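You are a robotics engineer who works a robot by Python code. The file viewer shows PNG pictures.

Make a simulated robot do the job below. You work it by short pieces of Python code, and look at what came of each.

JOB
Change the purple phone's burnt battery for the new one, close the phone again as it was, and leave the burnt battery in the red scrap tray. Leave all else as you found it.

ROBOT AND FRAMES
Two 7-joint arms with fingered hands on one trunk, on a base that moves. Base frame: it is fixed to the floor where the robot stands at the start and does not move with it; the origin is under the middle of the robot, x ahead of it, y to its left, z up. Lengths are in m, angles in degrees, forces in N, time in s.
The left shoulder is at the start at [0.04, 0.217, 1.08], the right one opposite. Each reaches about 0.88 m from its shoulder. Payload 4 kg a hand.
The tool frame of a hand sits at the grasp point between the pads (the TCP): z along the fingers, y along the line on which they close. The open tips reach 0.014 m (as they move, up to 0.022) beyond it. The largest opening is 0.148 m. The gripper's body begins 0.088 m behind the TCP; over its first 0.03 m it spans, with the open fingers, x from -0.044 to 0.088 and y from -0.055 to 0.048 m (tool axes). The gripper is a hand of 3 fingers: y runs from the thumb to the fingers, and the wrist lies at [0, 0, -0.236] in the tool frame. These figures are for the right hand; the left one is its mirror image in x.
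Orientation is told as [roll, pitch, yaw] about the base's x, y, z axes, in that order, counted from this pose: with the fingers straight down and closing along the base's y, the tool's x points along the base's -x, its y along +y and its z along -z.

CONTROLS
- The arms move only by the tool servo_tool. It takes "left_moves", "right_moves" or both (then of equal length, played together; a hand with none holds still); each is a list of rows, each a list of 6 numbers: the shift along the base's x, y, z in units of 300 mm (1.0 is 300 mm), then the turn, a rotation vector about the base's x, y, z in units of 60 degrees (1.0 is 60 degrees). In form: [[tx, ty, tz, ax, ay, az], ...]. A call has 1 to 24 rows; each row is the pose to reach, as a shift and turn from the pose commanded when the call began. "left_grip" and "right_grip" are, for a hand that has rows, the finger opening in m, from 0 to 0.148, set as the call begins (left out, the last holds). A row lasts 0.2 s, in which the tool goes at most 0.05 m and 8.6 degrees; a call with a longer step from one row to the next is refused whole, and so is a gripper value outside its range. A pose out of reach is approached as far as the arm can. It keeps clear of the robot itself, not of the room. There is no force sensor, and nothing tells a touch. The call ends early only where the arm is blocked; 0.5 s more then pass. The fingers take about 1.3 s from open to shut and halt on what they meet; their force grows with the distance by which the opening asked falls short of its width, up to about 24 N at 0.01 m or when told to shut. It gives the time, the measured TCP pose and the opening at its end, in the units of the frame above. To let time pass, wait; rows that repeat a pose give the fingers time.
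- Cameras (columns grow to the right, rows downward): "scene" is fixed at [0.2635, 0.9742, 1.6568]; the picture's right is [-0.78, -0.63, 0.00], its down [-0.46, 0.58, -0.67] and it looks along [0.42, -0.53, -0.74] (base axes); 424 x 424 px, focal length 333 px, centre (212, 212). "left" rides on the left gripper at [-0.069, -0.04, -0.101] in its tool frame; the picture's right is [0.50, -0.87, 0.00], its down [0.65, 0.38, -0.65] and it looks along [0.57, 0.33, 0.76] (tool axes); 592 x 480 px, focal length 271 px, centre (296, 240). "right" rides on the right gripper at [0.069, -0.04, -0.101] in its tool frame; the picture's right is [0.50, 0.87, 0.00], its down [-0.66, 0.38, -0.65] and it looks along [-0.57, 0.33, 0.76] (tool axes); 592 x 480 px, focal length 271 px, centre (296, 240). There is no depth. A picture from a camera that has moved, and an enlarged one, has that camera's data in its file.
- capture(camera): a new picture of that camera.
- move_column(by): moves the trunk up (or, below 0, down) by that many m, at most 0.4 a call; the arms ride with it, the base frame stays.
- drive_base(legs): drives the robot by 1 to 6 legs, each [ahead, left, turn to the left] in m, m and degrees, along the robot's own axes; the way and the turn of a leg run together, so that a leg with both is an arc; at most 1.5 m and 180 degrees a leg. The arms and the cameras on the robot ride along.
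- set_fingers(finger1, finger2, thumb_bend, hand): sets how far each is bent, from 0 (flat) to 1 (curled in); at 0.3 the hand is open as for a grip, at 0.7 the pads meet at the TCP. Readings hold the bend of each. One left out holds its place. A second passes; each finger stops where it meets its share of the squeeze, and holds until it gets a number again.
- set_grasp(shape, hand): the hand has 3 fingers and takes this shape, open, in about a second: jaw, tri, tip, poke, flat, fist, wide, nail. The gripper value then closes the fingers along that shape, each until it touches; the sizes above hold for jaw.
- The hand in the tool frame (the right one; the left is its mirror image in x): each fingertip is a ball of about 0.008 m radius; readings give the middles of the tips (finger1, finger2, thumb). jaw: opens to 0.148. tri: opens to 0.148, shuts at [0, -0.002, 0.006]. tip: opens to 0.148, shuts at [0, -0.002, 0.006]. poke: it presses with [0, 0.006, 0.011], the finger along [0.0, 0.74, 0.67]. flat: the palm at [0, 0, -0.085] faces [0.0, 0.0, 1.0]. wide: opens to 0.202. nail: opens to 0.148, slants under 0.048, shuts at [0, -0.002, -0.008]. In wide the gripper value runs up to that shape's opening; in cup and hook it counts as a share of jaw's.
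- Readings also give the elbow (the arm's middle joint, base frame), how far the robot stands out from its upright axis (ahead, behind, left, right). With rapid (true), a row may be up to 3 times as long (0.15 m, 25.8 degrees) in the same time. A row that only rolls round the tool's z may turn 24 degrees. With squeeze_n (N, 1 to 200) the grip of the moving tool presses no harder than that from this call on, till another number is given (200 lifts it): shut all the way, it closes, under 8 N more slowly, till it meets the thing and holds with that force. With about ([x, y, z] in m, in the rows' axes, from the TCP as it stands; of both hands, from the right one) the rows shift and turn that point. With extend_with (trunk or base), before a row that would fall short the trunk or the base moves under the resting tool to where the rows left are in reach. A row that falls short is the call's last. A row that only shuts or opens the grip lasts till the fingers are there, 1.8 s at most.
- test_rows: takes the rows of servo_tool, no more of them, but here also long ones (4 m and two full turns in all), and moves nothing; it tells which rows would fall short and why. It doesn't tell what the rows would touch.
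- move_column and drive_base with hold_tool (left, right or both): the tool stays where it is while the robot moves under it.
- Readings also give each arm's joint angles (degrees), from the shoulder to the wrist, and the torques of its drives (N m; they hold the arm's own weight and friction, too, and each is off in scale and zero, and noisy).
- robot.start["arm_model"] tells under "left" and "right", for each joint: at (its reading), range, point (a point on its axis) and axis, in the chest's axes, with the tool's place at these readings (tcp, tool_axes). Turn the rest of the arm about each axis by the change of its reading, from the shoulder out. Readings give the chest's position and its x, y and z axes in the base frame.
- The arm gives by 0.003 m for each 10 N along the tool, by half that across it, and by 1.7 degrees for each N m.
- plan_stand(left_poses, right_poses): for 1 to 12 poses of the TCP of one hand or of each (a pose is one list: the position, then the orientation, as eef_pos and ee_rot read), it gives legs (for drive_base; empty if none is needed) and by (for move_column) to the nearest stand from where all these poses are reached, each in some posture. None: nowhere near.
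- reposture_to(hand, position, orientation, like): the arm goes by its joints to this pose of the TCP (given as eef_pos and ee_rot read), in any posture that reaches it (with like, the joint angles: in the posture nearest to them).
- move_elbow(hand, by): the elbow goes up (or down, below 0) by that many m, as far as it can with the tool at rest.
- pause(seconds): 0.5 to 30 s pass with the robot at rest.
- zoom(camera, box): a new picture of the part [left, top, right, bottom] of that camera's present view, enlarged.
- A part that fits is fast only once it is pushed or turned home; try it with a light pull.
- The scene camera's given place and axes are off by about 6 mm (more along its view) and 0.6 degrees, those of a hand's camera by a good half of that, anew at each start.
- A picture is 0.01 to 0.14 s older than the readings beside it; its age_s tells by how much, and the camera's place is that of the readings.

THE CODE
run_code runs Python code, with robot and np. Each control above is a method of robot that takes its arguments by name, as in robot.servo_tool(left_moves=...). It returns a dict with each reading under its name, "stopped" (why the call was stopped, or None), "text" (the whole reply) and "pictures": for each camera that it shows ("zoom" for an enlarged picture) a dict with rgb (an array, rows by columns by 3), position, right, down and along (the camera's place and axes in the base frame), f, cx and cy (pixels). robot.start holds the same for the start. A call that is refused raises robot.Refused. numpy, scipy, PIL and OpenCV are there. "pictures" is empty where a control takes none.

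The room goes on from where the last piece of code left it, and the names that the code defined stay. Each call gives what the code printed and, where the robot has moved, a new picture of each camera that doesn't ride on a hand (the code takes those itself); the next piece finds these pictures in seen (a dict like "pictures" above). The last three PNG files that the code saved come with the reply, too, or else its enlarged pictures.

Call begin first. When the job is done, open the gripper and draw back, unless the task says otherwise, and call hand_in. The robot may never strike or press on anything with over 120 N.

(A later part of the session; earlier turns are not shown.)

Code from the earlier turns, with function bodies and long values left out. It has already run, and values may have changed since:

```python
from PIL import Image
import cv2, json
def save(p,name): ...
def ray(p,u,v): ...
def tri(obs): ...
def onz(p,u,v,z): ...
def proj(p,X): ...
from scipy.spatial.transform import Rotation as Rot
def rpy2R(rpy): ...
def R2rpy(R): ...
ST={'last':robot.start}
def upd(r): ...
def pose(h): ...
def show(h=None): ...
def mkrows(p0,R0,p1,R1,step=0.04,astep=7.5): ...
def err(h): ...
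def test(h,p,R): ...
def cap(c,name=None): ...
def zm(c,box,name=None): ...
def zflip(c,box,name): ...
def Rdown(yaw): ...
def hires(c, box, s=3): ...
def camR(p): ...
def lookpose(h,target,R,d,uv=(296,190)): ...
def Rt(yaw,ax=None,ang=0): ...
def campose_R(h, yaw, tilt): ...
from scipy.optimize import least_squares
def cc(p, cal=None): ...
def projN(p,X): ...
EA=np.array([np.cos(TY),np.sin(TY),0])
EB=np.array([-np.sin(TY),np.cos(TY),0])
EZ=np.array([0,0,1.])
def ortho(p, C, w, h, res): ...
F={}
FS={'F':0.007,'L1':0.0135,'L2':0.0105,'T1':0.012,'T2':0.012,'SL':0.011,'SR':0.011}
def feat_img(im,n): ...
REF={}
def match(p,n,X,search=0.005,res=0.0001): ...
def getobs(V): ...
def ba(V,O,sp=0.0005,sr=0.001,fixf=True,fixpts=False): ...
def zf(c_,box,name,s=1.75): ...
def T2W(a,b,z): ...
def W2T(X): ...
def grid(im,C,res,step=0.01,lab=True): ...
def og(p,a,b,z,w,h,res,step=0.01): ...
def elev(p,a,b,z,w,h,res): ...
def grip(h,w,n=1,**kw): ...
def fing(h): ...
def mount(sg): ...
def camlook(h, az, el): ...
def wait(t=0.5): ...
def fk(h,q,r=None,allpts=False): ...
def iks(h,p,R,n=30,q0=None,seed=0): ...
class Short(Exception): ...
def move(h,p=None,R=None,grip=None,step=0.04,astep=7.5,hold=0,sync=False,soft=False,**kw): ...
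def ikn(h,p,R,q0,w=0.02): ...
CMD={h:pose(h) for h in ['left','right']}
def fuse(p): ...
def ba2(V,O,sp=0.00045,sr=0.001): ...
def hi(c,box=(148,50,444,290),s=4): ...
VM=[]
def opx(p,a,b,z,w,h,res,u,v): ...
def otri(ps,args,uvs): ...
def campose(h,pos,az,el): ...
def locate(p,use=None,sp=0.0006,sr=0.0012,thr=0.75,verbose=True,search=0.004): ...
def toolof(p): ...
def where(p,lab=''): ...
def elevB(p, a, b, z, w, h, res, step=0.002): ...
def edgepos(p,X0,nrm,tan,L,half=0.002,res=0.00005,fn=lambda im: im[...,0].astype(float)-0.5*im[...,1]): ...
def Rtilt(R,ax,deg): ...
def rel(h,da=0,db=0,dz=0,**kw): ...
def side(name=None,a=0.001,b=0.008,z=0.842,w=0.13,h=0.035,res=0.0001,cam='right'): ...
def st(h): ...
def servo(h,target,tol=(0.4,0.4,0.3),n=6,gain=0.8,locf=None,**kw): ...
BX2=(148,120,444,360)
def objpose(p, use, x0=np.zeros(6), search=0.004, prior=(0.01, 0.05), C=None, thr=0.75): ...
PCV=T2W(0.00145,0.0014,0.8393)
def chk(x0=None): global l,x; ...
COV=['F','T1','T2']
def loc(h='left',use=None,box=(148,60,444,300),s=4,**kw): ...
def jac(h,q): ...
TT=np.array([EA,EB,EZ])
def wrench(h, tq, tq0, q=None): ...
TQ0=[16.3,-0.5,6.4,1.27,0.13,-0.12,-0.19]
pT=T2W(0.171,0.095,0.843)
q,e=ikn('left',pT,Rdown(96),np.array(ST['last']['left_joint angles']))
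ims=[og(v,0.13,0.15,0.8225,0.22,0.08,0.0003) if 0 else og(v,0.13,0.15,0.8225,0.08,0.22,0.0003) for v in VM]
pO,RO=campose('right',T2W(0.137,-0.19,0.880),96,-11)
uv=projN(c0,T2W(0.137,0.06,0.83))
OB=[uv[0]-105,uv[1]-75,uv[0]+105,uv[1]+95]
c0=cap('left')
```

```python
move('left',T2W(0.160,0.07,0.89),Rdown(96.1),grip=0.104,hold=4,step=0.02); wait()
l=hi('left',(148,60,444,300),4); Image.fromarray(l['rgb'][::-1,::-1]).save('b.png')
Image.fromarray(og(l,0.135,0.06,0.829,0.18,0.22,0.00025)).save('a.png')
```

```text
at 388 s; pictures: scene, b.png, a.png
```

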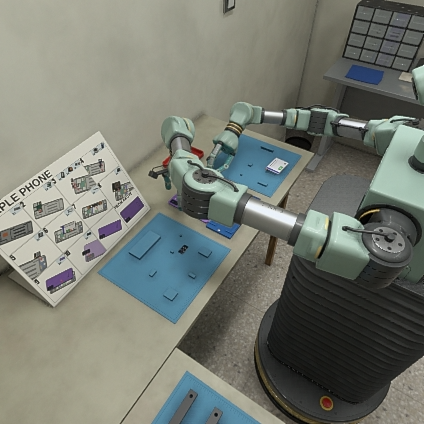

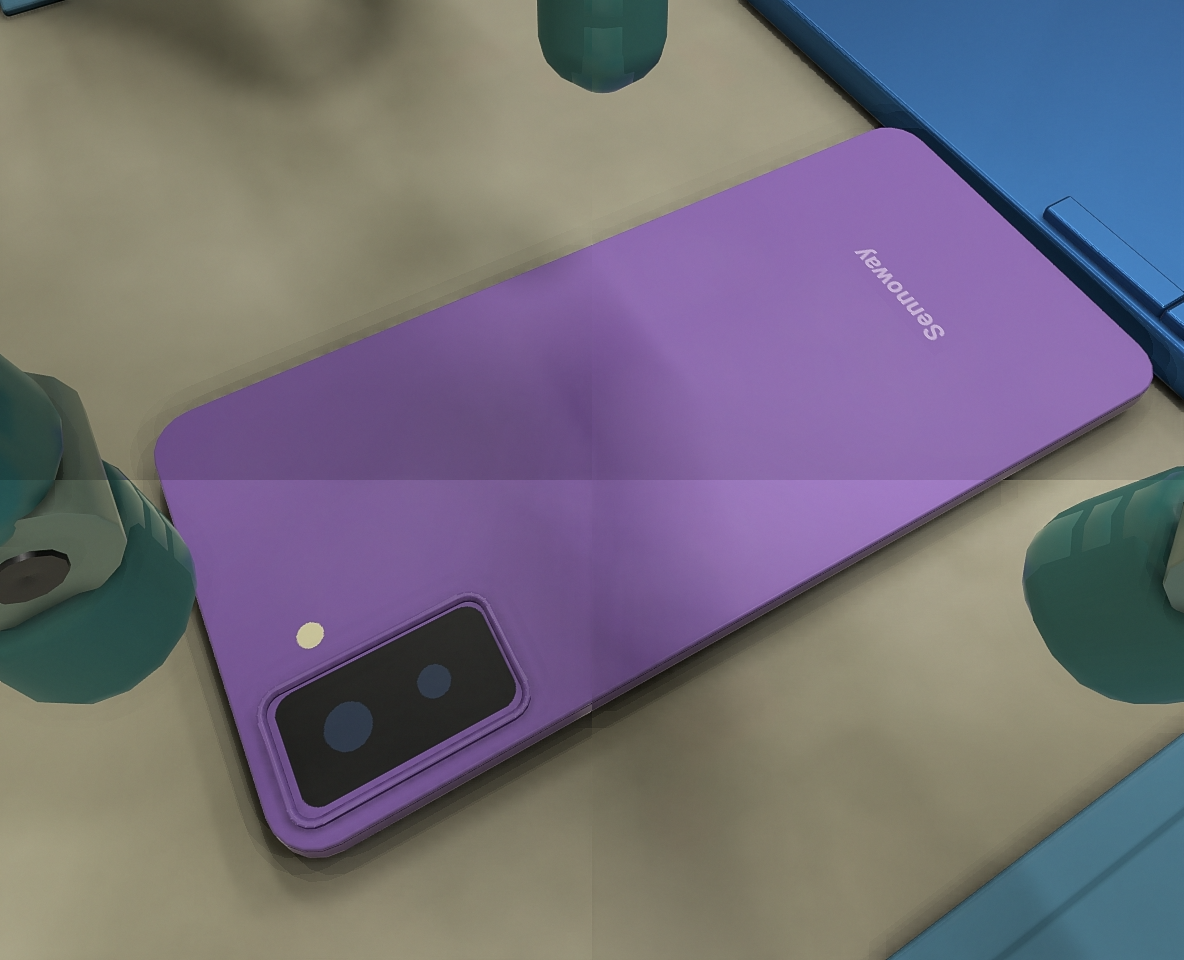

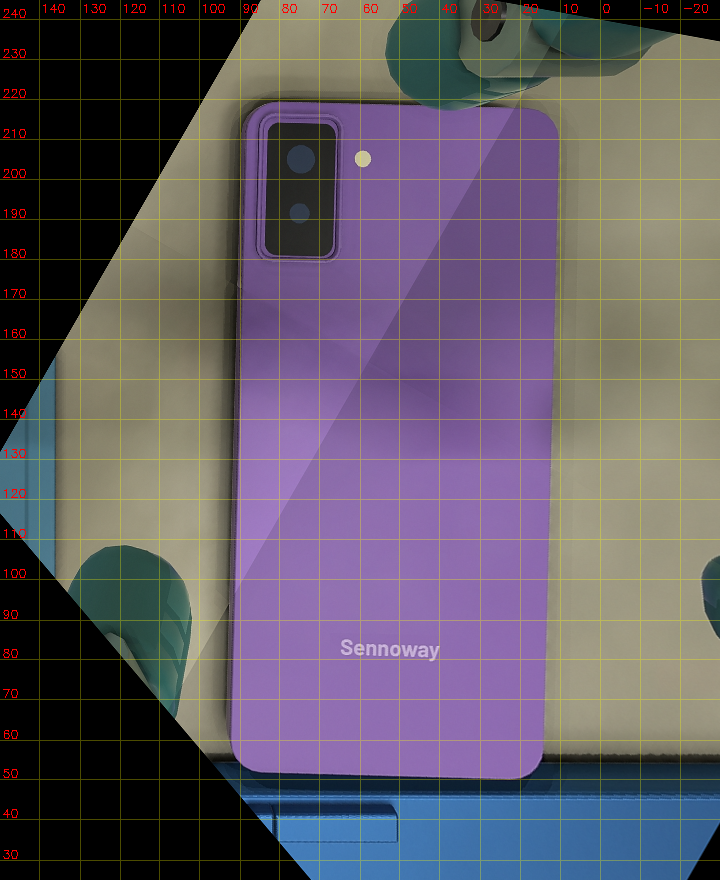

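```python
def ortho(p,C,w,h,res,R=None):
    ea,eb=(EA,EB) if R is None else (R@EA,R@EB)
    nu,nv=int(round(w/res)),int(round(h/res))
    uu,vv=np.meshgrid((np.arange(nu)+0.5-nu/2)*res,(np.arange(nv)+0.5-nv/2)*res)
    X=np.array(C)-uu[...,None]*eb-vv[...,None]*ea
    m=projN(p,X).astype(np.float32)-0.5
    return cv2.remap(p['rgb'],m[...,0],m[...,1],cv2.INTER_CUBIC,borderValue=0)
def match(p,n,X,search=0.005,res=0.0001,R=None):
    ea,eb=(EA,EB) if R is None else (R@EA,R@EB)
    s=FS[n]; T=REF[n]; I=feat_img(ortho(p,X,s+2*search,s+2*search,res,R),n)
    m=cv2.matchTemplate(I,T,cv2.TM_CCOEFF_NORMED); m=np.nan_to_num(m); j,i=np.unravel_index(m.argmax(),m.shape)
    if not(0<i<m.shape[1]-1 and 0<j<m.shape[0]-1): return None,0
    di=0.5*(m[j,i-1]-m[j,i+1])/(m[j,i-1]-2*m[j,i]+m[j,i+1]); dj=0.5*(m[j-1,i]-m[j+1,i])/(m[j-1,i]-2*m[j,i]+m[j+1,i])
    du=(i+di-(m.shape[1]-1)/2)*res; dv=(j+dj-(m.shape[0]-1)/2)*res
    return projN(p,X-du*eb-dv*ea),m[j,i]
def otf(x,X,C): return C+Rot.from_rotvec(x[3:]).apply(np.array(X)-C)+x[:3]
def objpose(p,use,x0=np.zeros(6),search=0.004,prior=(0.01,0.05),C=None,thr=0.75,flat=False,verbose=True,it=2):
    C=np.mean([F[n] for n in use],0) if C is None else C
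    x=np.array(x0,float)
    for k in range(it):
        obs=[]; R=Rot.from_rotvec(x[3:]).as_matrix()
        for n in use:
            X=otf(x,F[n],C); uv0=projN(p,X); H_,W_=p['rgb'].shape[:2]
            if not(15<uv0[0]<W_-15 and 15<uv0[1]<H_-15): continue
            uv,s=match(p,n,X,search=search if k==0 else min(search,0.002),R=R)
            if s>thr: obs.append((n,uv))
        if not obs: print('obj: nothing matched'); return x
        pr=np.array([prior[0]]*3+[prior[1]]*3)
        if flat: pr[3:5]=1e-5; x0=np.array(x0,float); x0[3:5]=0
        if flat==2: pr[2]=1e-5
        def res(x): return np.concatenate([(projN(p,otf(x,F[n],C))-uv)/(0.4*p['f']/1085) for n,uv in obs]+[(x-x0)/pr])
        s=least_squares(res,x,x_scale=1e-3,loss='soft_l1'); x=s.x
    if verbose:
        R=Rot.from_rotvec(x[3:]).as_matrix(); e=Rot.from_matrix(TT@R@TT.T).as_euler('ZYX',degrees=True)
        print('obj',[n for n,_ in obs],'at',np.round(W2T(C+x[:3])*1000,2),'shift',np.round(TT@x[:3]*1000,2),'yaw,pitch,roll',np.round(e,2),'res',np.round(np.abs(s.fun[:-6]).max(),2))
    return x
def mkx(C,a,b,z,yaw): return np.concatenate([T2W(a,b,z)-C,[0,0,np.radians(yaw)]])
x=objpose(l,COV,mkx(PCV,0.1347,0.0513,0.829,-91.6),C=PCV,flat=True)
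def addfeat(n,p,X,size,x=None,C=None):
    FS[n]=size; F[n]=np.array(X)
    if x is None: REF[n]=feat_img(ortho(p,X,size,size,0.0001),n)
    else: REF[n]=feat_img(ortho(p,otf(x,X,C),size,size,0.0001,Rot.from_rotvec(x[3:]).as_matrix()),n)
addfeat('W1',l,T2W(-0.0242,0.0708,0.8394),0.010,x,PCV); addfeat('W2',l,T2W(-0.0242,0.0576,0.8394),0.009,x,PCV)
COV=['F','T1','T2','W1','W2']
Image.fromarray(np.hstack([REF['W1'][:90],REF['W2']]).astype(np.uint8)).save('a.png')
```

```text
obj ['F', 'T1', 'T2'] at [135.07  51.51 829.73] shift [133.62  50.11  -9.57] yaw,pitch,roll [-91.5  -0.   -0. ] res 0.11
at 388 s; pictures: a.png
```

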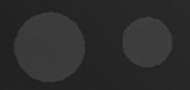

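```python
def oinv(x,X,C): return C+Rot.from_rotvec(x[3:]).inv().apply(np.array(X)-C-x[:3])
def servo_obj(h,tgt,use,C,x,box,s=4,tol=(0.5,0.6,0.4),n=6,gain=0.8,flat=True):
    for i in range(n):
        wait(); l=hi(h,box,s); x=objpose(l,use,x,C=C,flat=flat,verbose=False); t,R=toolof(l)
        ti=W2T(oinv(x,t,C)); e=(np.array(tgt)-ti)*1000
        print('in obj',np.round(ti*1000,2),'yaw',np.round(R2rpy(Rot.from_rotvec(x[3:]).inv().as_matrix()@R),2),'cmd',np.round(W2T(CMD[h][0])*1000,2))
        if np.all(np.abs(e)<tol) or i==n-1: break
        e=np.where(np.abs(e)>np.array(tol)*0.6,e*gain,0)
        move(h,CMD[h][0]+Rot.from_rotvec(x[3:]).apply(TT.T@e/1000),step=0.004)
    return l,x
tg=otf(x,T2W(0.00145,0.035,0.858),PCV); move('left',tg,Rdown(186.1-91.5),grip=0.10,step=0.01,hold=1)
l,x=servo_obj('left',[0.00145,0.035,0.8508],COV,PCV,x,BX2)
TQ1=ST['last']['left_joint torques']; print(TQ1)
grip('left',0.0,1,squeeze_n=14); wait(); fing('left'); st('left')
print(wrench('left',ST['last']['left_joint torques'],TQ1))
```

```text
in obj [  1.86  34.53 856.96] yaw [   0.19    0.32 -173.75] cmd [168.66  50.63 848.43]
in obj [  1.82  35.76 852.75] yaw [   0.25    0.32 -173.76] cmd [169.05  50.95 843.5 ]
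in obj [  1.53  35.56 851.3 ] yaw [   0.23    0.3  -173.75] cmd [168.45  51.26 841.94]
in obj [  1.16  35.39 849.85] yaw [   0.21    0.28 -173.75] cmd [168.    51.27 841.54]
in obj [  0.87  35.23 850.37] yaw [   0.25    0.26 -173.76] cmd [167.69  51.28 842.29]
in obj [  0.52  35.07 851.03] yaw [   0.23    0.28 -173.75] cmd [167.68  50.82 842.64]
[20.33, -0.22, 4.95, -0.25, 0.09, -0.18, -0.18]
left jaw w 0.078 bend [0.5, 0.49, 0.48] r [44.5 45.6 49.3] z [6.6 5.5 6.2] xy [-40.2  19.1  40.6  20.8  -0.2 -49.3]
left tcp [167.9  51.2 840.7] cmd [167.7  50.8 842.6] rot [0.3, 0.2, 94.8] bend [0.5, 0.49, 0.48] tips [[149.6, 91.8, 834.1], [146.2, 11.1, 835.5], [217.1, 50.4, 834.2]] tq [19.69, -0.2, 4.7, -0.09, 0.09, -0.19, -0.18]
(array([-0.2, -0. , -1.1]), array([ 0.  , -0.06, -0.  ]))
at 398 s; pictures: scene, 965_zoom.png, 966_zoom.png, 967_zoom.png
```

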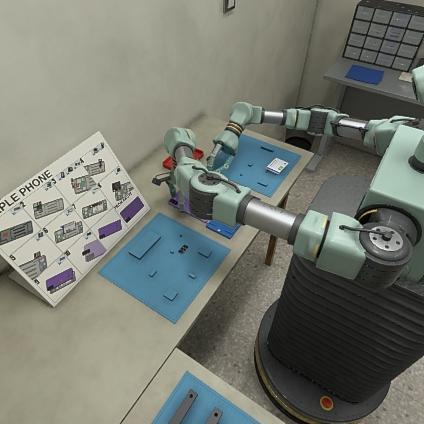

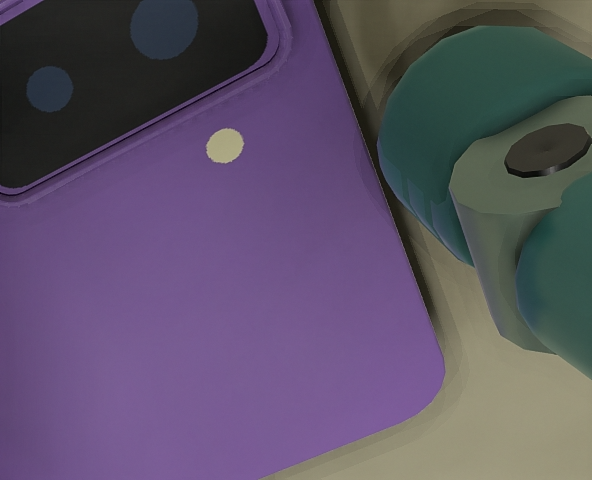

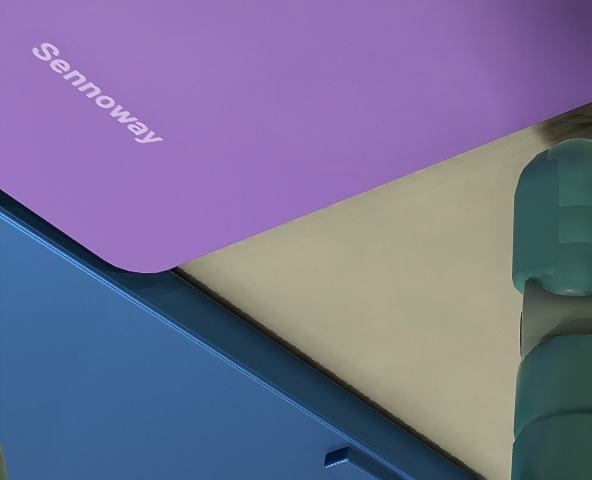

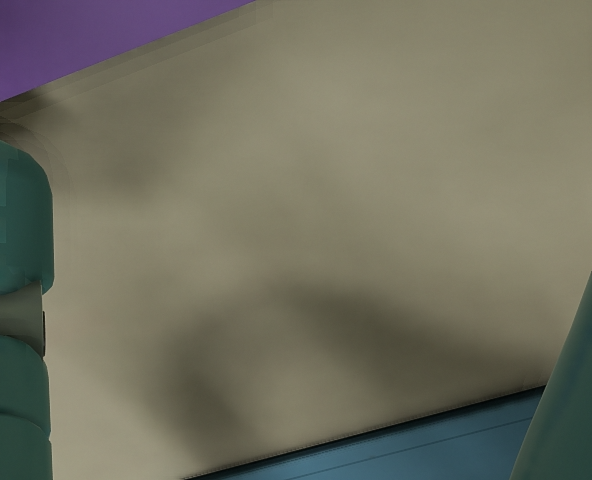

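```python
move('left',T2W(0.1715,0.095,0.8430),Rdown(96.1),step=0.006); wait(); st('left'); print(wrench('left',ST['last']['left_joint torques'],TQ1))
l=hi('left',BX2,4); x=objpose(l,COV,mkx(PCV,0.138,0.096,0.8297,-90),C=PCV,flat=True); print(W2T(oinv(x,toolof(l)[0],PCV))*1000)
c0=cap('left'); Image.fromarray(c0['rgb'][::-1,::-1]).save('b.png')
zf('right',OB,'a.png');
```

```text
left tcp [170.6  94.6 841.7] cmd [171.5  95.  843. ] rot [0.3, 0.1, 95.9] bend [0.5, 0.49, 0.48] tips [[151.6, 134.8, 835.1], [149.7, 54.0, 836.4], [219.9, 94.7, 835.2]] tq [20.95, -0.09, 5.43, -0.35, 0.07, -0.15, -0.19]
(array([-0. ,  0.2,  1.4]), array([-0.01,  0.02, -0.01]))
obj ['F', 'T1', 'T2', 'W2'] at [139.87  93.76 829.35] shift [138.42  92.36  -9.95] yaw,pitch,roll [-90.14  -0.     0.  ] res 0.34
[  0.7545  32.289  851.8679]
at 400 s; pictures: scene, b.png, a.png
```

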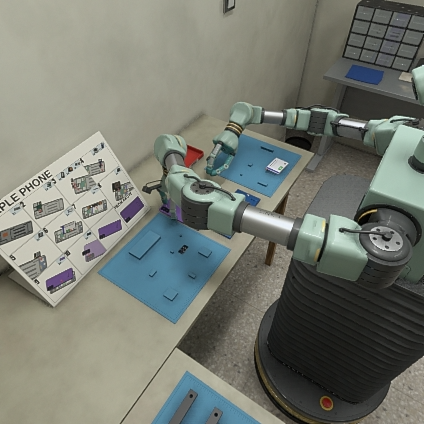

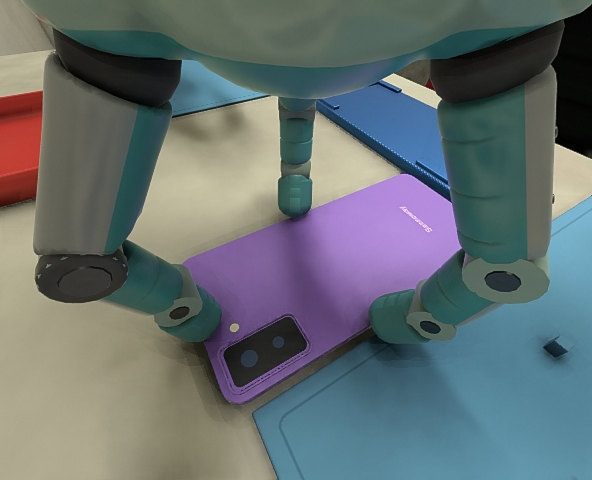

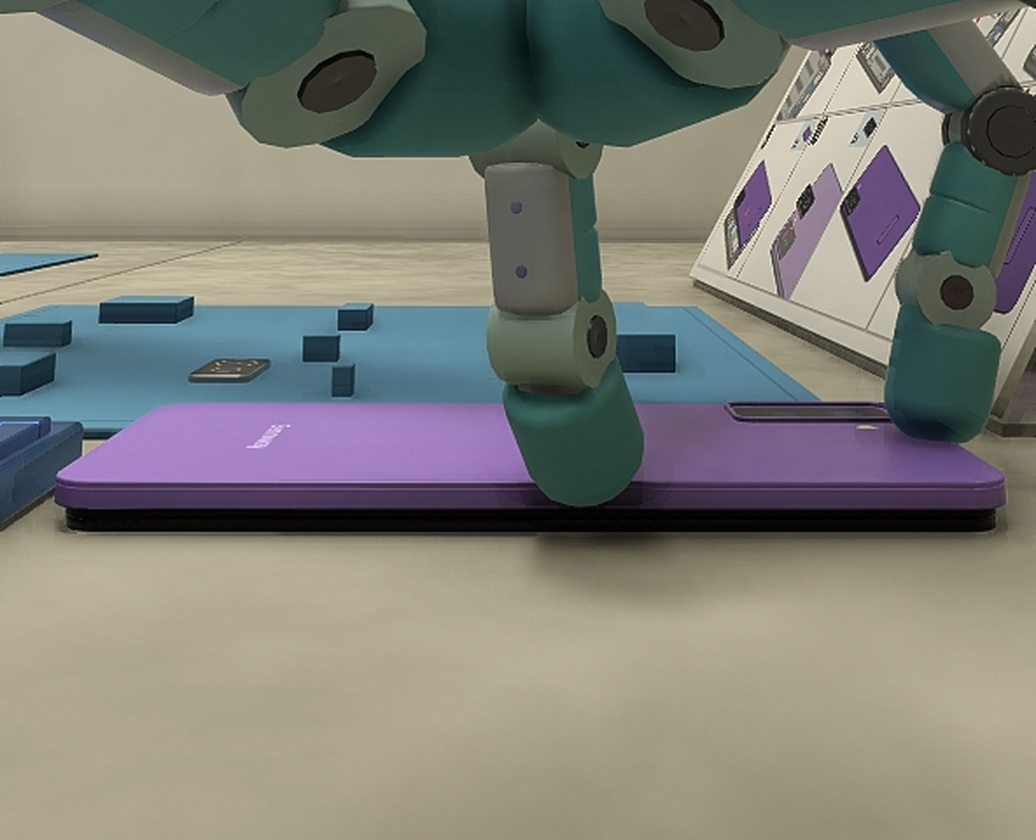

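```python
def W(h='left',t0=None): return wrench(h,ST['last'][h+'_joint torques'],TQ1 if t0 is None else t0)
def ph():
    global x,l
    l=hi('left',BX2,4); x=objpose(l,COV,x,C=PCV); print('   in obj',W2T(oinv(x,toolof(l)[0],PCV))*1000,'cmd',W2T(CMD['left'][0])*1000,'F',W())
rel('left',0,3,-0.8,step=0.002); ph()
for i in range(4):
    rel('left',0,1.5,0); ph()
    if W()[0][1]>6.5: break
zf('right',OB,'a.png');
```

```text
obj ['F', 'T1', 'T2', 'W2'] at [139.7   96.17 829.58] shift [138.25  94.77  -9.72] yaw,pitch,roll [-90.03  -0.14  -0.03] res 0.15
   in obj [  0.78    32.3223 851.728 ] cmd [171.5  98.  842.2] F (array([ 0.1,  1.2, -0.4]), array([-0.07,  0.1 , -0.06]))
obj ['F', 'T1', 'T2', 'W2'] at [139.7   98.01 829.09] shift [138.25  96.61 -10.21] yaw,pitch,roll [-90.    -0.16  -0.04] res 0.12
   in obj [  0.762   32.3709 851.7405] cmd [171.5  99.5 842.2] F (array([-0.6,  1.1, -0.8]), array([-0.07, -0.13, -0.07]))
obj ['F', 'T1', 'T2', 'W2'] at [140.35 100.77 829.  ] shift [138.9   99.37 -10.3 ] yaw,pitch,roll [-89.99  -0.14  -0.  ] res 0.13
   in obj [  0.5999  32.524  851.7507] cmd [171.5 101.  842.2] F (array([ 1.7,  2.2, -1.5]), array([ 0.1 ,  0.2 , -0.03]))
obj ['F', 'T1', 'T2', 'W2'] at [140.71  99.82 829.4 ] shift [139.26  98.42  -9.9 ] yaw,pitch,roll [-89.89  -0.14  -0.02] res 0.12
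   in obj [  0.356   32.5178 851.7629] cmd [171.5 102.5 842.2] F (array([-0.1,  5.1, -0.2]), array([-0.01, -0.13,  0.02]))
obj ['F', 'T1', 'T2', 'W2'] at [139.4   99.32 829.48] shift [137.95  97.92  -9.82] yaw,pitch,roll [-89.91  -0.16   0.01] res 0.11
   in obj [ -0.5099  32.4581 851.8882] cmd [171.5 104.  842.2] F (array([-0.4,  7.6, -0.3]), array([ 0.19, -0.24,  0.12]))
at 403 s; pictures: scene, a.png
```

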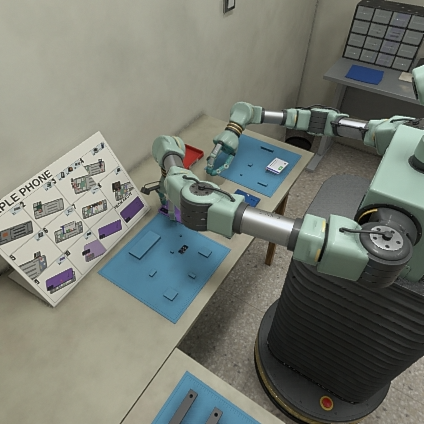

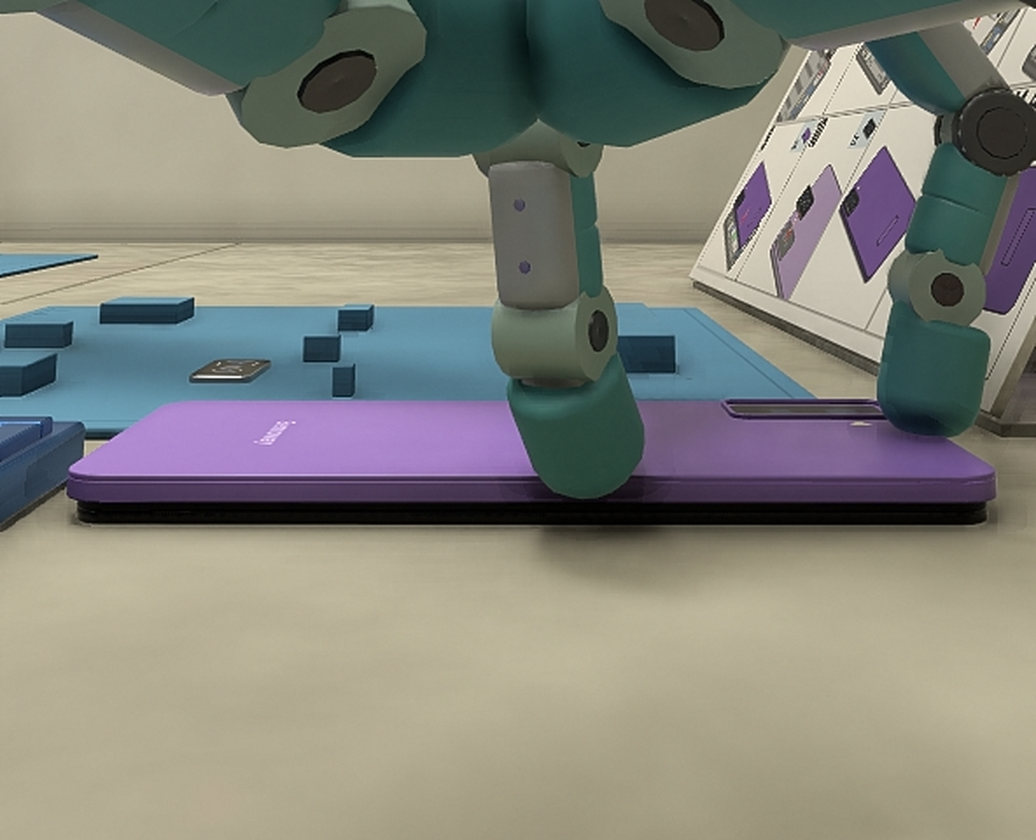

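```python
move('left',None,Rtilt(CMD['left'][1],EA,0.4),squeeze_n=24,hold=1); ph()
for i in range(6):
    move('left',CMD['left'][0]+[0,0,0.0015],Rtilt(CMD['left'][1],EA,0.15)); ph()
    if W2T(PCV+x[:3])[2]>0.8315: break
zf('right',OB,'a.png'); fing('left')
```

```text
obj ['F', 'T1', 'T2', 'W2'] at [139.33  99.29 829.48] shift [137.88  97.89  -9.82] yaw,pitch,roll [-89.94  -0.07  -0.  ] res 0.11
   in obj [ -0.6966  32.4394 851.9558] cmd [171.5 104.  842.2] F (array([-1.1,  6.7,  0.1]), array([ 0.35, -0.23,  0.2 ]))
obj ['F', 'T1', 'T2', 'W2'] at [139.58  99.19 829.41] shift [138.13  97.79  -9.89] yaw,pitch,roll [-89.92  -0.18   0.01] res 0.12
   in obj [ -0.6941  32.7692 852.1492] cmd [171.5 104.  843.7] F (array([-0.3,  6.8,  0.7]), array([0.3 , 0.09, 0.12]))
obj ['F', 'T1', 'T2', 'W2'] at [139.53  99.21 829.52] shift [138.08  97.81  -9.78] yaw,pitch,roll [-89.93  -0.22   0.05] res 0.12
   in obj [ -0.6746  32.7806 852.1657] cmd [171.5 104.  845.2] F (array([-1.9,  7.1,  4.1]), array([ 0.13, -0.21,  0.18]))
obj ['F', 'T1', 'T2', 'W2'] at [139.37  99.18 829.75] shift [137.92  97.78  -9.55] yaw,pitch,roll [-89.9   -0.17  -0.04] res 0.12
   in obj [ -0.651   32.6978 852.2112] cmd [171.5 104.  846.7] F (array([-3.2,  6.7,  5.7]), array([ 0.48, -0.14,  0.18]))
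obj ['F', 'T1', 'T2', 'W1', 'W2'] at [137.41  98.62 831.47] shift [135.96  97.22  -7.83] yaw,pitch,roll [-89.95  -0.     0.42] res 2.34
   in obj [ -0.9982  34.7854 852.4975] cmd [171.5 104.  848.2] F (array([-0.6,  5.5,  6.3]), array([0.43, 0.06, 0.03]))
obj ['F', 'T1', 'T2', 'W1', 'W2'] at [137.9  102.77 834.76] shift [136.45 101.37  -4.54] yaw,pitch,roll [-90.09   0.55   0.69] res 0.88
   in obj [ -0.6228  35.4716 852.5176] cmd [171.5 104.  849.7] F (array([ 0.3, -0.1,  2.2]), array([ 0.05,  0.27, -0.05]))
left jaw w 0.0733 bend [0.52, 0.5, 0.49] r [41.6 46.7 45.5] z [5.8 6.1 4.9] xy [-37.6  17.8  43.4  17.3   0.5 -45.5]
at 408 s; pictures: scene, a.png
```

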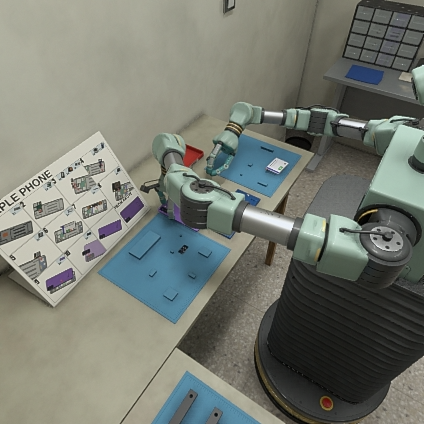

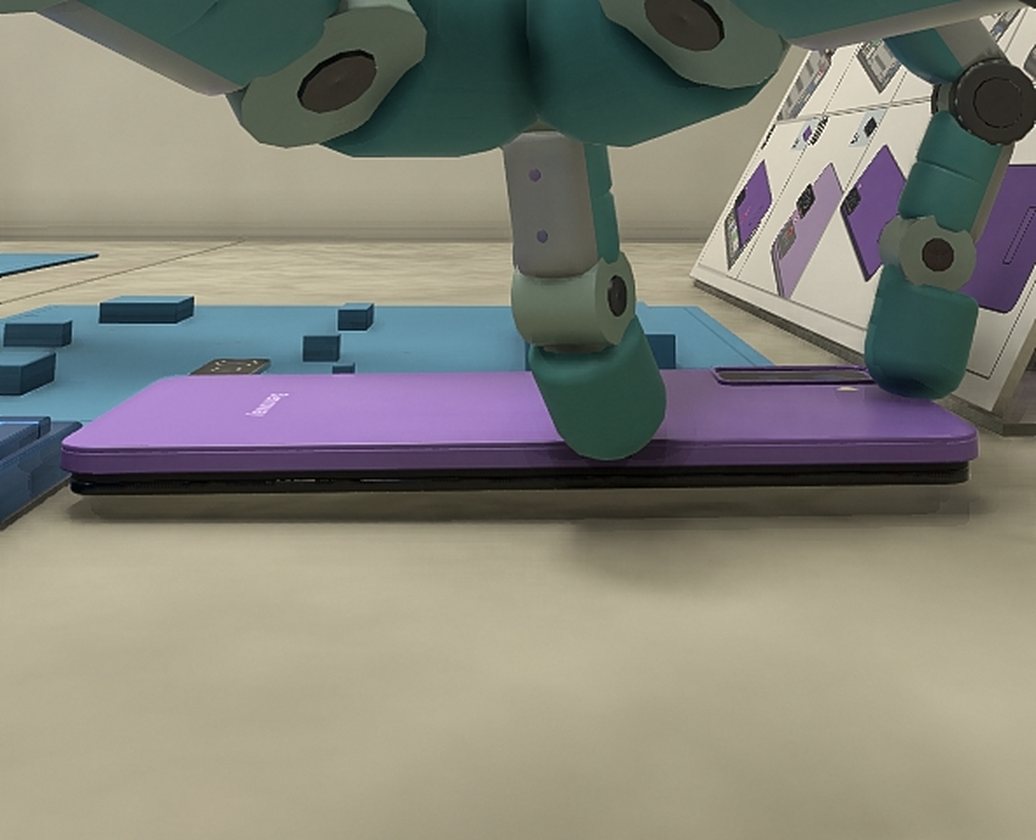

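```python
move('left',T2W(0.1735,0.0965,0.8485),Rdown(96.1),step=0.004); move('left',T2W(0.1735,0.0965,0.8428),step=0.003); grip('left',0.10,1); rel('left',0,0,8,step=0.01); wait()
l=hi('left',BX2,4); x=objpose(l,COV,mkx(PCV,0.139,0.096,0.8295,-90),C=PCV,flat=True)
zf('right',OB,'a.png');
```

```text
obj ['F', 'T1', 'T2', 'W2'] at [138.17  95.13 829.63] shift [136.72  93.73  -9.67] yaw,pitch,roll [-89.91  -0.    -0.  ] res 0.19
at 412 s; pictures: scene, a.png
```

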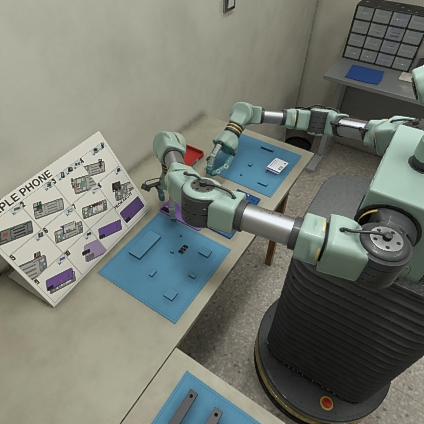

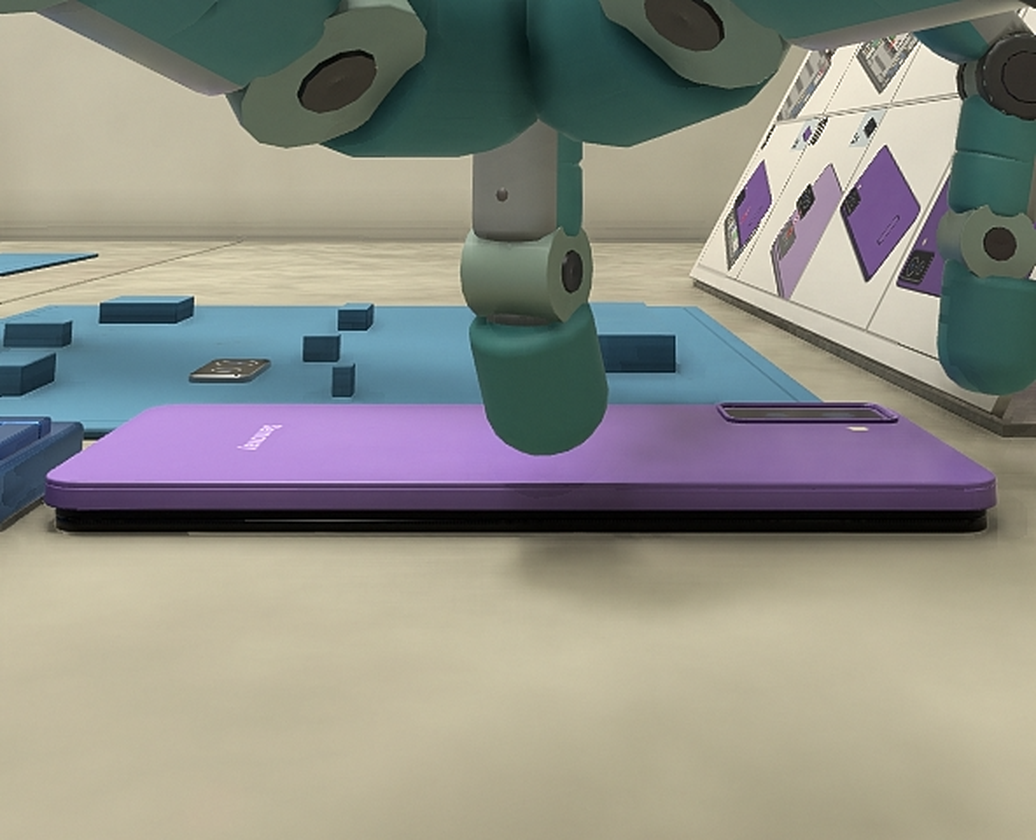

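```python
ims=[]
def try_at(zl):
    global l,x
    tg=otf(x,T2W(0.00145,0.036,zl+0.0012),PCV); move('left',tg,Rdown(96.1),grip=0.092,step=0.005,hold=3)
    l,x=servo_obj('left',[0.00145,0.036,zl],COV,PCV,x,BX2,tol=(0.7,0.9,0.25))
    grip('left',0.066,1,squeeze_n=10); fing('left')
    rel('left',0,0,3.5,step=0.004); fing('left'); ph()
    z=zm('right',OB); ims.append(z['rgb'][::-1,::-1][130:350])
    rel('left',0,0,-3.5,step=0.004); grip('left',0.092,1)
try_at(0.8533)
try_at(0.8541)
Image.fromarray(np.vstack(ims)).resize((1184,440*len(ims))).save('a.png')
```

```text
in obj [  0.69  36.07 854.21] yaw [   0.25   -0.03 -174.22] cmd [172.77  95.18 844.83]
in obj [  1.79  36.94 852.84] yaw [   0.2    -0.02 -174.2 ] cmd [172.77  94.57 844.09]
in obj [  1.27  35.05 853.43] yaw [   0.2     0.06 -174.22] cmd [172.02  94.57 844.46]
in obj [  1.41  35.4  854.11] yaw [   0.17   -0.02 -174.18] cmd [172.78  94.57 844.46]
in obj [  1.55  35.36 854.09] yaw [   0.17   -0.02 -174.2 ] cmd [173.26  94.57 843.82]
in obj [  1.3   36.52 852.54] yaw [   0.2     0.01 -174.2 ] cmd [173.76  94.57 843.18]
left jaw w 0.0758 bend [0.49, 0.49, 0.5] r [46.6 46.6 44.5] z [6.  6.  6.1] xy [-40.6  22.8  40.3  23.4   0.1 -44.5]
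left jaw w 0.074 bend [0.49, 0.5, 0.5] r [45.9 44.5 44.8] z [5.5 5.7 5.4] xy [-40.6  21.4  39.2  21.    0.6 -44.8]
obj ['F', 'T1', 'T2', 'W2'] at [134.89  95.44 830.94] shift [133.44  94.04  -8.36] yaw,pitch,roll [-89.88  -0.08   0.84] res 0.2
   in obj [  1.9648  38.2673 853.0105] cmd [173.7649  94.574  846.6823] F (array([-0.5,  0. ,  2.5]), array([ 0.01, -0.15,  0.04]))
in obj [ -0.5   34.09 856.82] yaw [   0.21    0.02 -174.05] cmd [169.25  95.53 847.45]
in obj [  1.95  35.72 853.83] yaw [   0.23    0.02 -174.06] cmd [170.78  93.97 845.27]
in obj [  0.02  35.75 854.52] yaw [   0.2    -0.03 -174.05] cmd [170.78  94.37 845.49]
in obj [  1.28  35.54 854.87] yaw [   0.19    0.03 -174.06] cmd [170.78  93.22 845.15]
in obj [  1.08  35.4  854.59] yaw [   0.2     0.03 -174.05] cmd [170.78  93.22 844.54]
in obj [  1.67  37.07 853.09] yaw [   0.22   -0.02 -174.06] cmd [171.25  93.22 844.14]
left jaw w 0.0701 bend [0.49, 0.49, 0.52] r [45.6 46.3 41.1] z [6.9 6.5 6. ] xy [-40.5  21.   41.   21.6  -0.6 -41.1]
left jaw w 0.07 bend [0.49, 0.49, 0.52] r [45.6 46.3 41.1] z [6.9 6.5 6. ] xy [-40.5  21.   41.   21.6  -0.6 -41.1]
obj ['F', 'T1', 'T2', 'W2'] at [135.44  92.73 830.88] shift [133.99  91.33  -8.42] yaw,pitch,roll [-90.06   0.03   0.27] res 0.19
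   in obj [  1.438   36.0457 853.927 ] cmd [171.2513  93.224  847.6447] F (array([-1. ,  0.2,  2.5]), array([-0.04, -0.2 ,  0.03]))
at 435 s; pictures: scene, a.png
```

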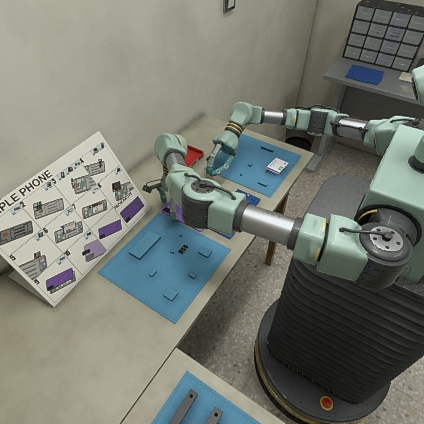

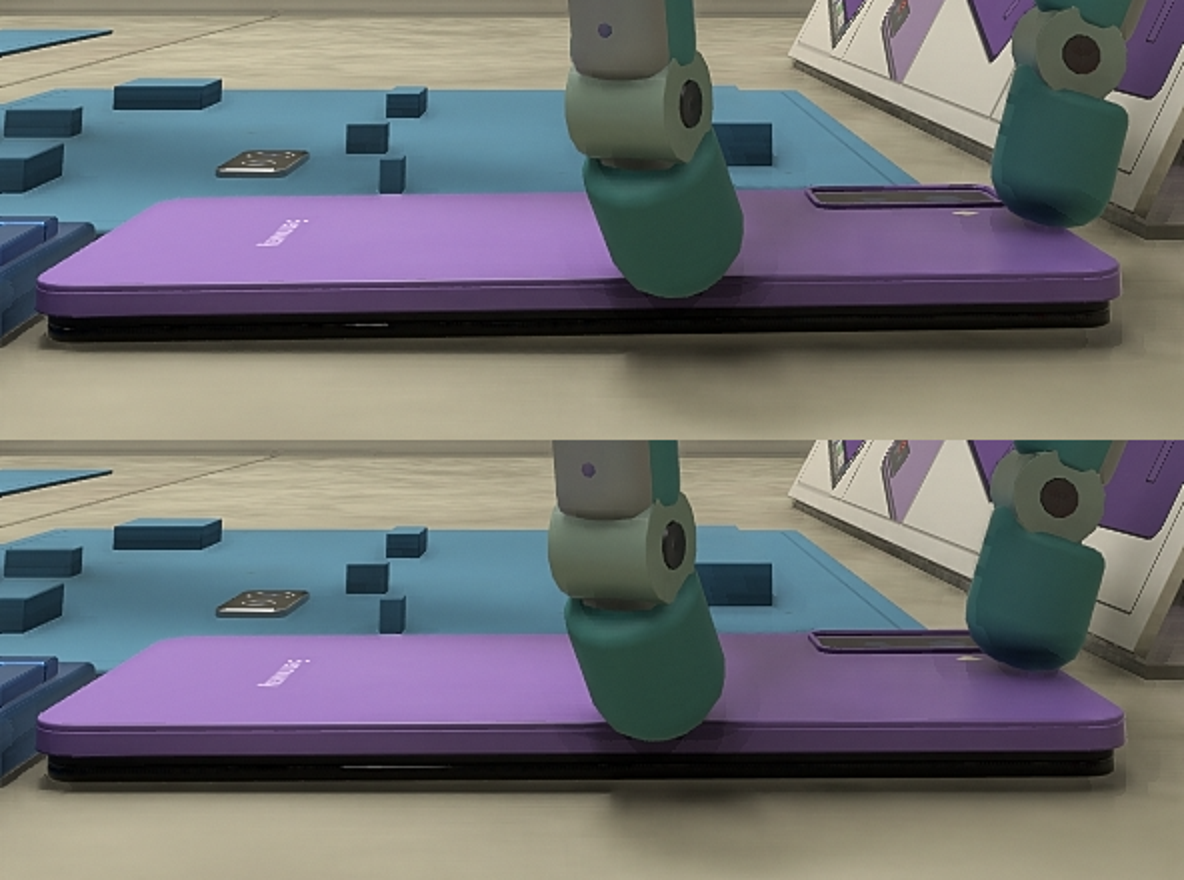

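```python
def zdown(h,zl,use,C,x,box,s=4,first=0.0012,stepz=0.35,n=14,tol=0.00025):
    for i in range(n):
        l=hi(h,box,s); x=objpose(l,use,x,C=C,flat=True,verbose=False,it=1); ti=W2T(oinv(x,toolof(l)[0],C))
        if ti[2]<zl+tol: break
        rel(h,0,0,-max(stepz,min(4,(ti[2]-zl-first)*1000))); wait()
    print('in obj',np.round(ti*1000,2),'steps',i); return l,x
ims=[]
def try_at(zl):
    global l,x
    tg=otf(x,T2W(0.00145,0.035,zl+0.004),PCV); move('left',tg,Rdown(96.1),grip=0.092,step=0.005,hold=3); wait()
    l,x=zdown('left',zl,COV,PCV,x,BX2)
    grip('left',0.066,1,squeeze_n=10); fing('left'); ph()
    rel('left',0,0,3.5,step=0.004); fing('left'); ph()
    z=zm('right',OB); ims.append(z['rgb'][::-1,::-1][130:350])
    rel('left',0,0,-3.5,step=0.004); grip('left',0.092,1)
try_at(0.8548)
Image.fromarray(np.vstack(ims)).resize((1184,440*len(ims))).save('a.png')
```

```text
in obj [  2.12  37.84 855.04] steps 3
left jaw w 0.0666 bend [0.52, 0.53, 0.52] r [40.4 41.  41.6] z [5.4 6.1 5.9] xy [-35.4  19.4  35.6  20.3   0.1 -41.6]
obj ['F', 'T1', 'T2', 'W2'] at [132.46  93.3  829.75] shift [131.01  91.9   -9.55] yaw,pitch,roll [-89.88  -0.2   -0.05] res 0.14
   in obj [  2.0727  37.8726 855.185 ] cmd [168.9422  92.6858 846.0721] F (array([ 0.1, -0.1,  0.2]), array([0.  , 0.02, 0.  ]))
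left jaw w 0.0669 bend [0.52, 0.52, 0.52] r [40.4 41.4 41.6] z [5.4 6.  5.9] xy [-35.4  19.4  35.7  20.9   0.1 -41.6]
obj ['F', 'T1', 'T2', 'W2'] at [132.    93.93 829.05] shift [130.55  92.53 -10.25] yaw,pitch,roll [-89.86  -0.09  -0.07] res 0.02
   in obj [  1.809   37.8768 859.1628] cmd [168.9422  92.6858 849.5721] F (array([ 0.4, -0.3,  0.9]), array([ 0.08,  0.23, -0.04]))
at 443 s; pictures: scene, a.png
```

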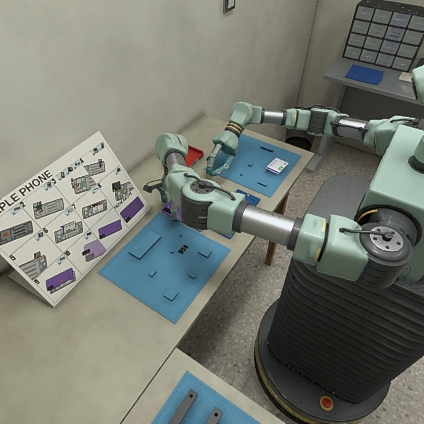

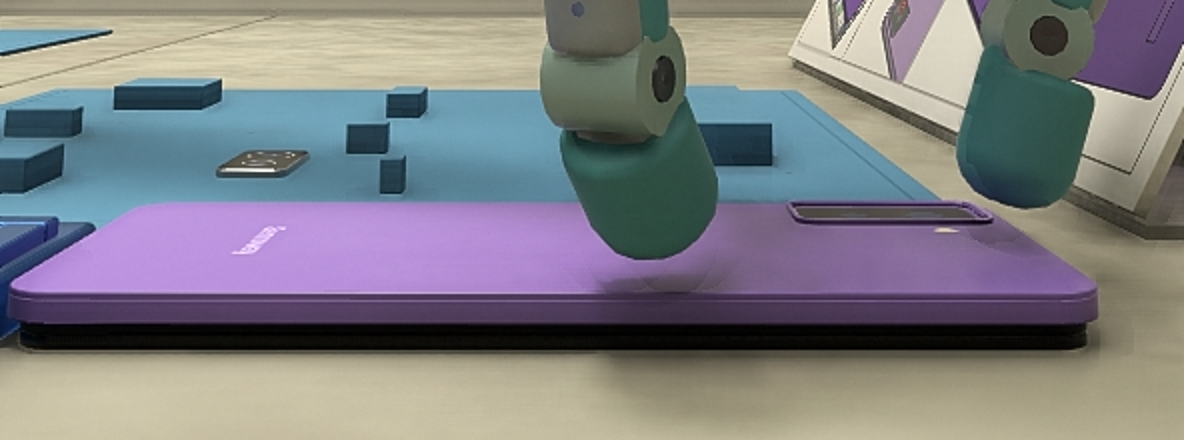

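```python
tg=otf(x,T2W(0.00145,0.033,0.855),PCV); move('left',tg,Rdown(96.1),grip=0.10,step=0.005,hold=3); wait()
l,x=zdown('left',0.8506,COV,PCV,x,BX2); TQ1=ST['last']['left_joint torques']
grip('left',0.0,1,squeeze_n=16); fing('left'); ph()
d=(np.array([0.139,0.0985])-W2T(PCV+x[:3])[:2])*1000
rel('left',d[0],d[1],0.3,step=0.004,squeeze_n=24); ph()
for i in range(5):
    rel('left',0,2.5,0); ph()
    if W()[0][1]>13.5: break
fing('left'); zf('right',OB,'a.png');
```

```text
in obj [  1.62  32.79 849.7 ] steps 6
left jaw w 0.08 bend [0.49, 0.49, 0.47] r [47.1 46.8 49.3] z [6.5 5.9 5. ] xy [-41.6  22.   41.4  21.8  -0.7 -49.3]
obj ['F', 'T1', 'T2', 'W2'] at [132.53  94.13 829.38] shift [131.08  92.73  -9.92] yaw,pitch,roll [-89.83  -0.09  -0.05] res 0.06
   in obj [  1.5317  31.5408 851.5704] cmd [163.6209  94.0274 839.9986] F (array([ 1.5,  0.4, -3.6]), array([-0.09,  0.02,  0.  ]))
obj: nothing matched
   in obj [ -3.1262  38.0867 851.1001] cmd [170.0928  98.3948 840.2986] F (array([ 1.6,  0.4, -4.1]), array([0.04, 0.1 , 0.  ]))
obj: nothing matched
   in obj [ -3.9441  36.2737 851.527 ] cmd [170.0928 100.8948 840.2986] F (array([ 0.1,  3.2, -3.6]), array([-0.1 , -0.  , -0.01]))
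obj: nothing matched
   in obj [ -4.6286  37.0584 851.9841] cmd [170.0928 103.3948 840.2986] F (array([ 2. ,  5.2, -3.7]), array([0.08, 0.2 , 0.06]))
obj: nothing matched
   in obj [ -4.7461  37.6178 851.7544] cmd [170.0928 105.8948 840.2986] F (array([ 2.4,  7.4, -3.8]), array([0.1 , 0.22, 0.13]))
obj: nothing matched
   in obj [ -5.3565  36.6424 851.8174] cmd [170.0928 108.3948 840.2986] F (array([ 1.3, 12.4, -3.2]), array([-0.08,  0.11,  0.31]))
obj: nothing matched
   in obj [ -5.357   36.1582 852.3899] cmd [170.0928 110.8948 840.2986] F (array([-0.4, 15.3, -2.1]), array([ 0.03, -0.12,  0.38]))
left jaw w 0.0777 bend [0.51, 0.49, 0.48] r [44.5 47.1 48. ] z [5.8 5.9 4.8] xy [-38.5  22.4  42.5  20.4   0.1 -48. ]
at 456 s; pictures: scene, a.png
```

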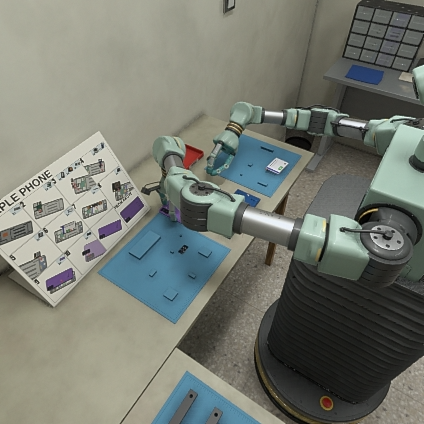

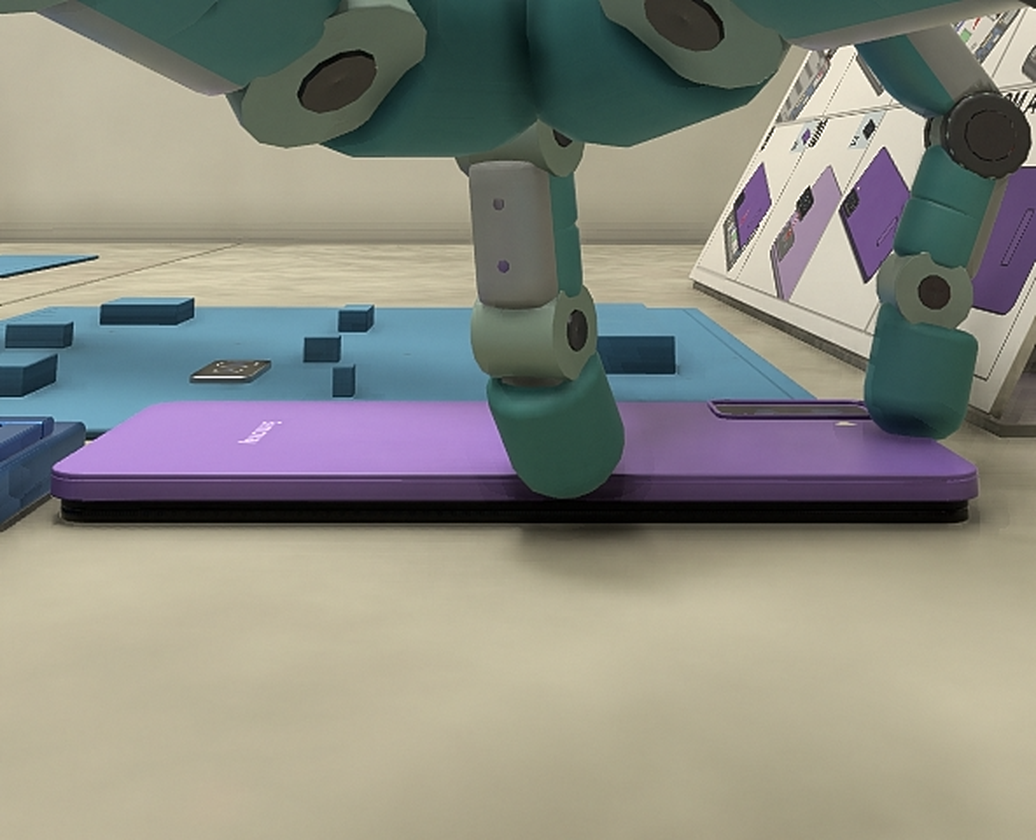

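```python
x=mkx(PCV,0.137,0.0995,0.8295,-90); ph(); fmax=-9
for i in range(6):
    move('left',CMD['left'][0]+[0,0,0.0025],Rtilt(CMD['left'][1],EA,0.25)); ph(); fz=W()[0][2]
    if W2T(PCV+x[:3])[2]>0.8315 or fz<fmax-1.5: break
    fmax=max(fz,fmax)
zf('right',OB,'a.png'); fing('left')
```

```text
obj ['F', 'T1', 'T2', 'W2'] at [135.85  99.28 830.18] shift [134.4   97.88  -9.12] yaw,pitch,roll [-89.93  -0.32  -0.11] res 0.08
   in obj [ -0.2354  32.8034 851.6204] cmd [170.0928 110.8948 840.2986] F (array([-0.4, 15.3, -2.1]), array([ 0.03, -0.12,  0.38]))
obj ['F', 'T1', 'T2', 'W2'] at [135.88  99.15 830.35] shift [134.43  97.75  -8.95] yaw,pitch,roll [-89.93  -0.44  -0.03] res 0.06
   in obj [ -0.6745  32.8274 851.6885] cmd [170.0928 110.8948 842.7986] F (array([-0.8, 15.9,  0.9]), array([ 0.14, -0.13,  0.44]))
obj ['F', 'T1', 'T2', 'W2'] at [136.33  99.4  830.7 ] shift [134.88  98.    -8.6 ] yaw,pitch,roll [-89.96  -0.72   0.01] res 0.05
   in obj [ -0.8444  32.9771 851.9368] cmd [170.0928 110.8948 845.2986] F (array([-0.3, 15.1,  4.5]), array([ 0.41, -0.02,  0.44]))
obj ['F', 'T1', 'T2', 'W2'] at [134.77  99.59 830.99] shift [133.32  98.19  -8.31] yaw,pitch,roll [-89.97  -1.19   0.14] res 0.03
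   in obj [ -1.1206  33.0749 852.2238] cmd [170.0928 110.8948 847.7986] F (array([-1.2, 15.6,  9.4]), array([ 0.28, -0.19,  0.34]))
obj ['F', 'T1', 'T2', 'W2'] at [135.24  99.63 832.  ] shift [133.79  98.23  -7.3 ] yaw,pitch,roll [-89.97  -0.98   0.37] res 0.03
   in obj [ -1.0766  33.0844 852.2681] cmd [170.0928 110.8948 850.2986] F (array([-1.7, 14.6, 11.6]), array([ 0.47, -0.24,  0.42]))
left jaw w 0.0762 bend [0.52, 0.48, 0.48] r [41.7 47.6 48. ] z [5.8 6.5 4.8] xy [-37.2  18.8  43.1  20.1   0.1 -48. ]
at 458 s; pictures: scene, a.png
```

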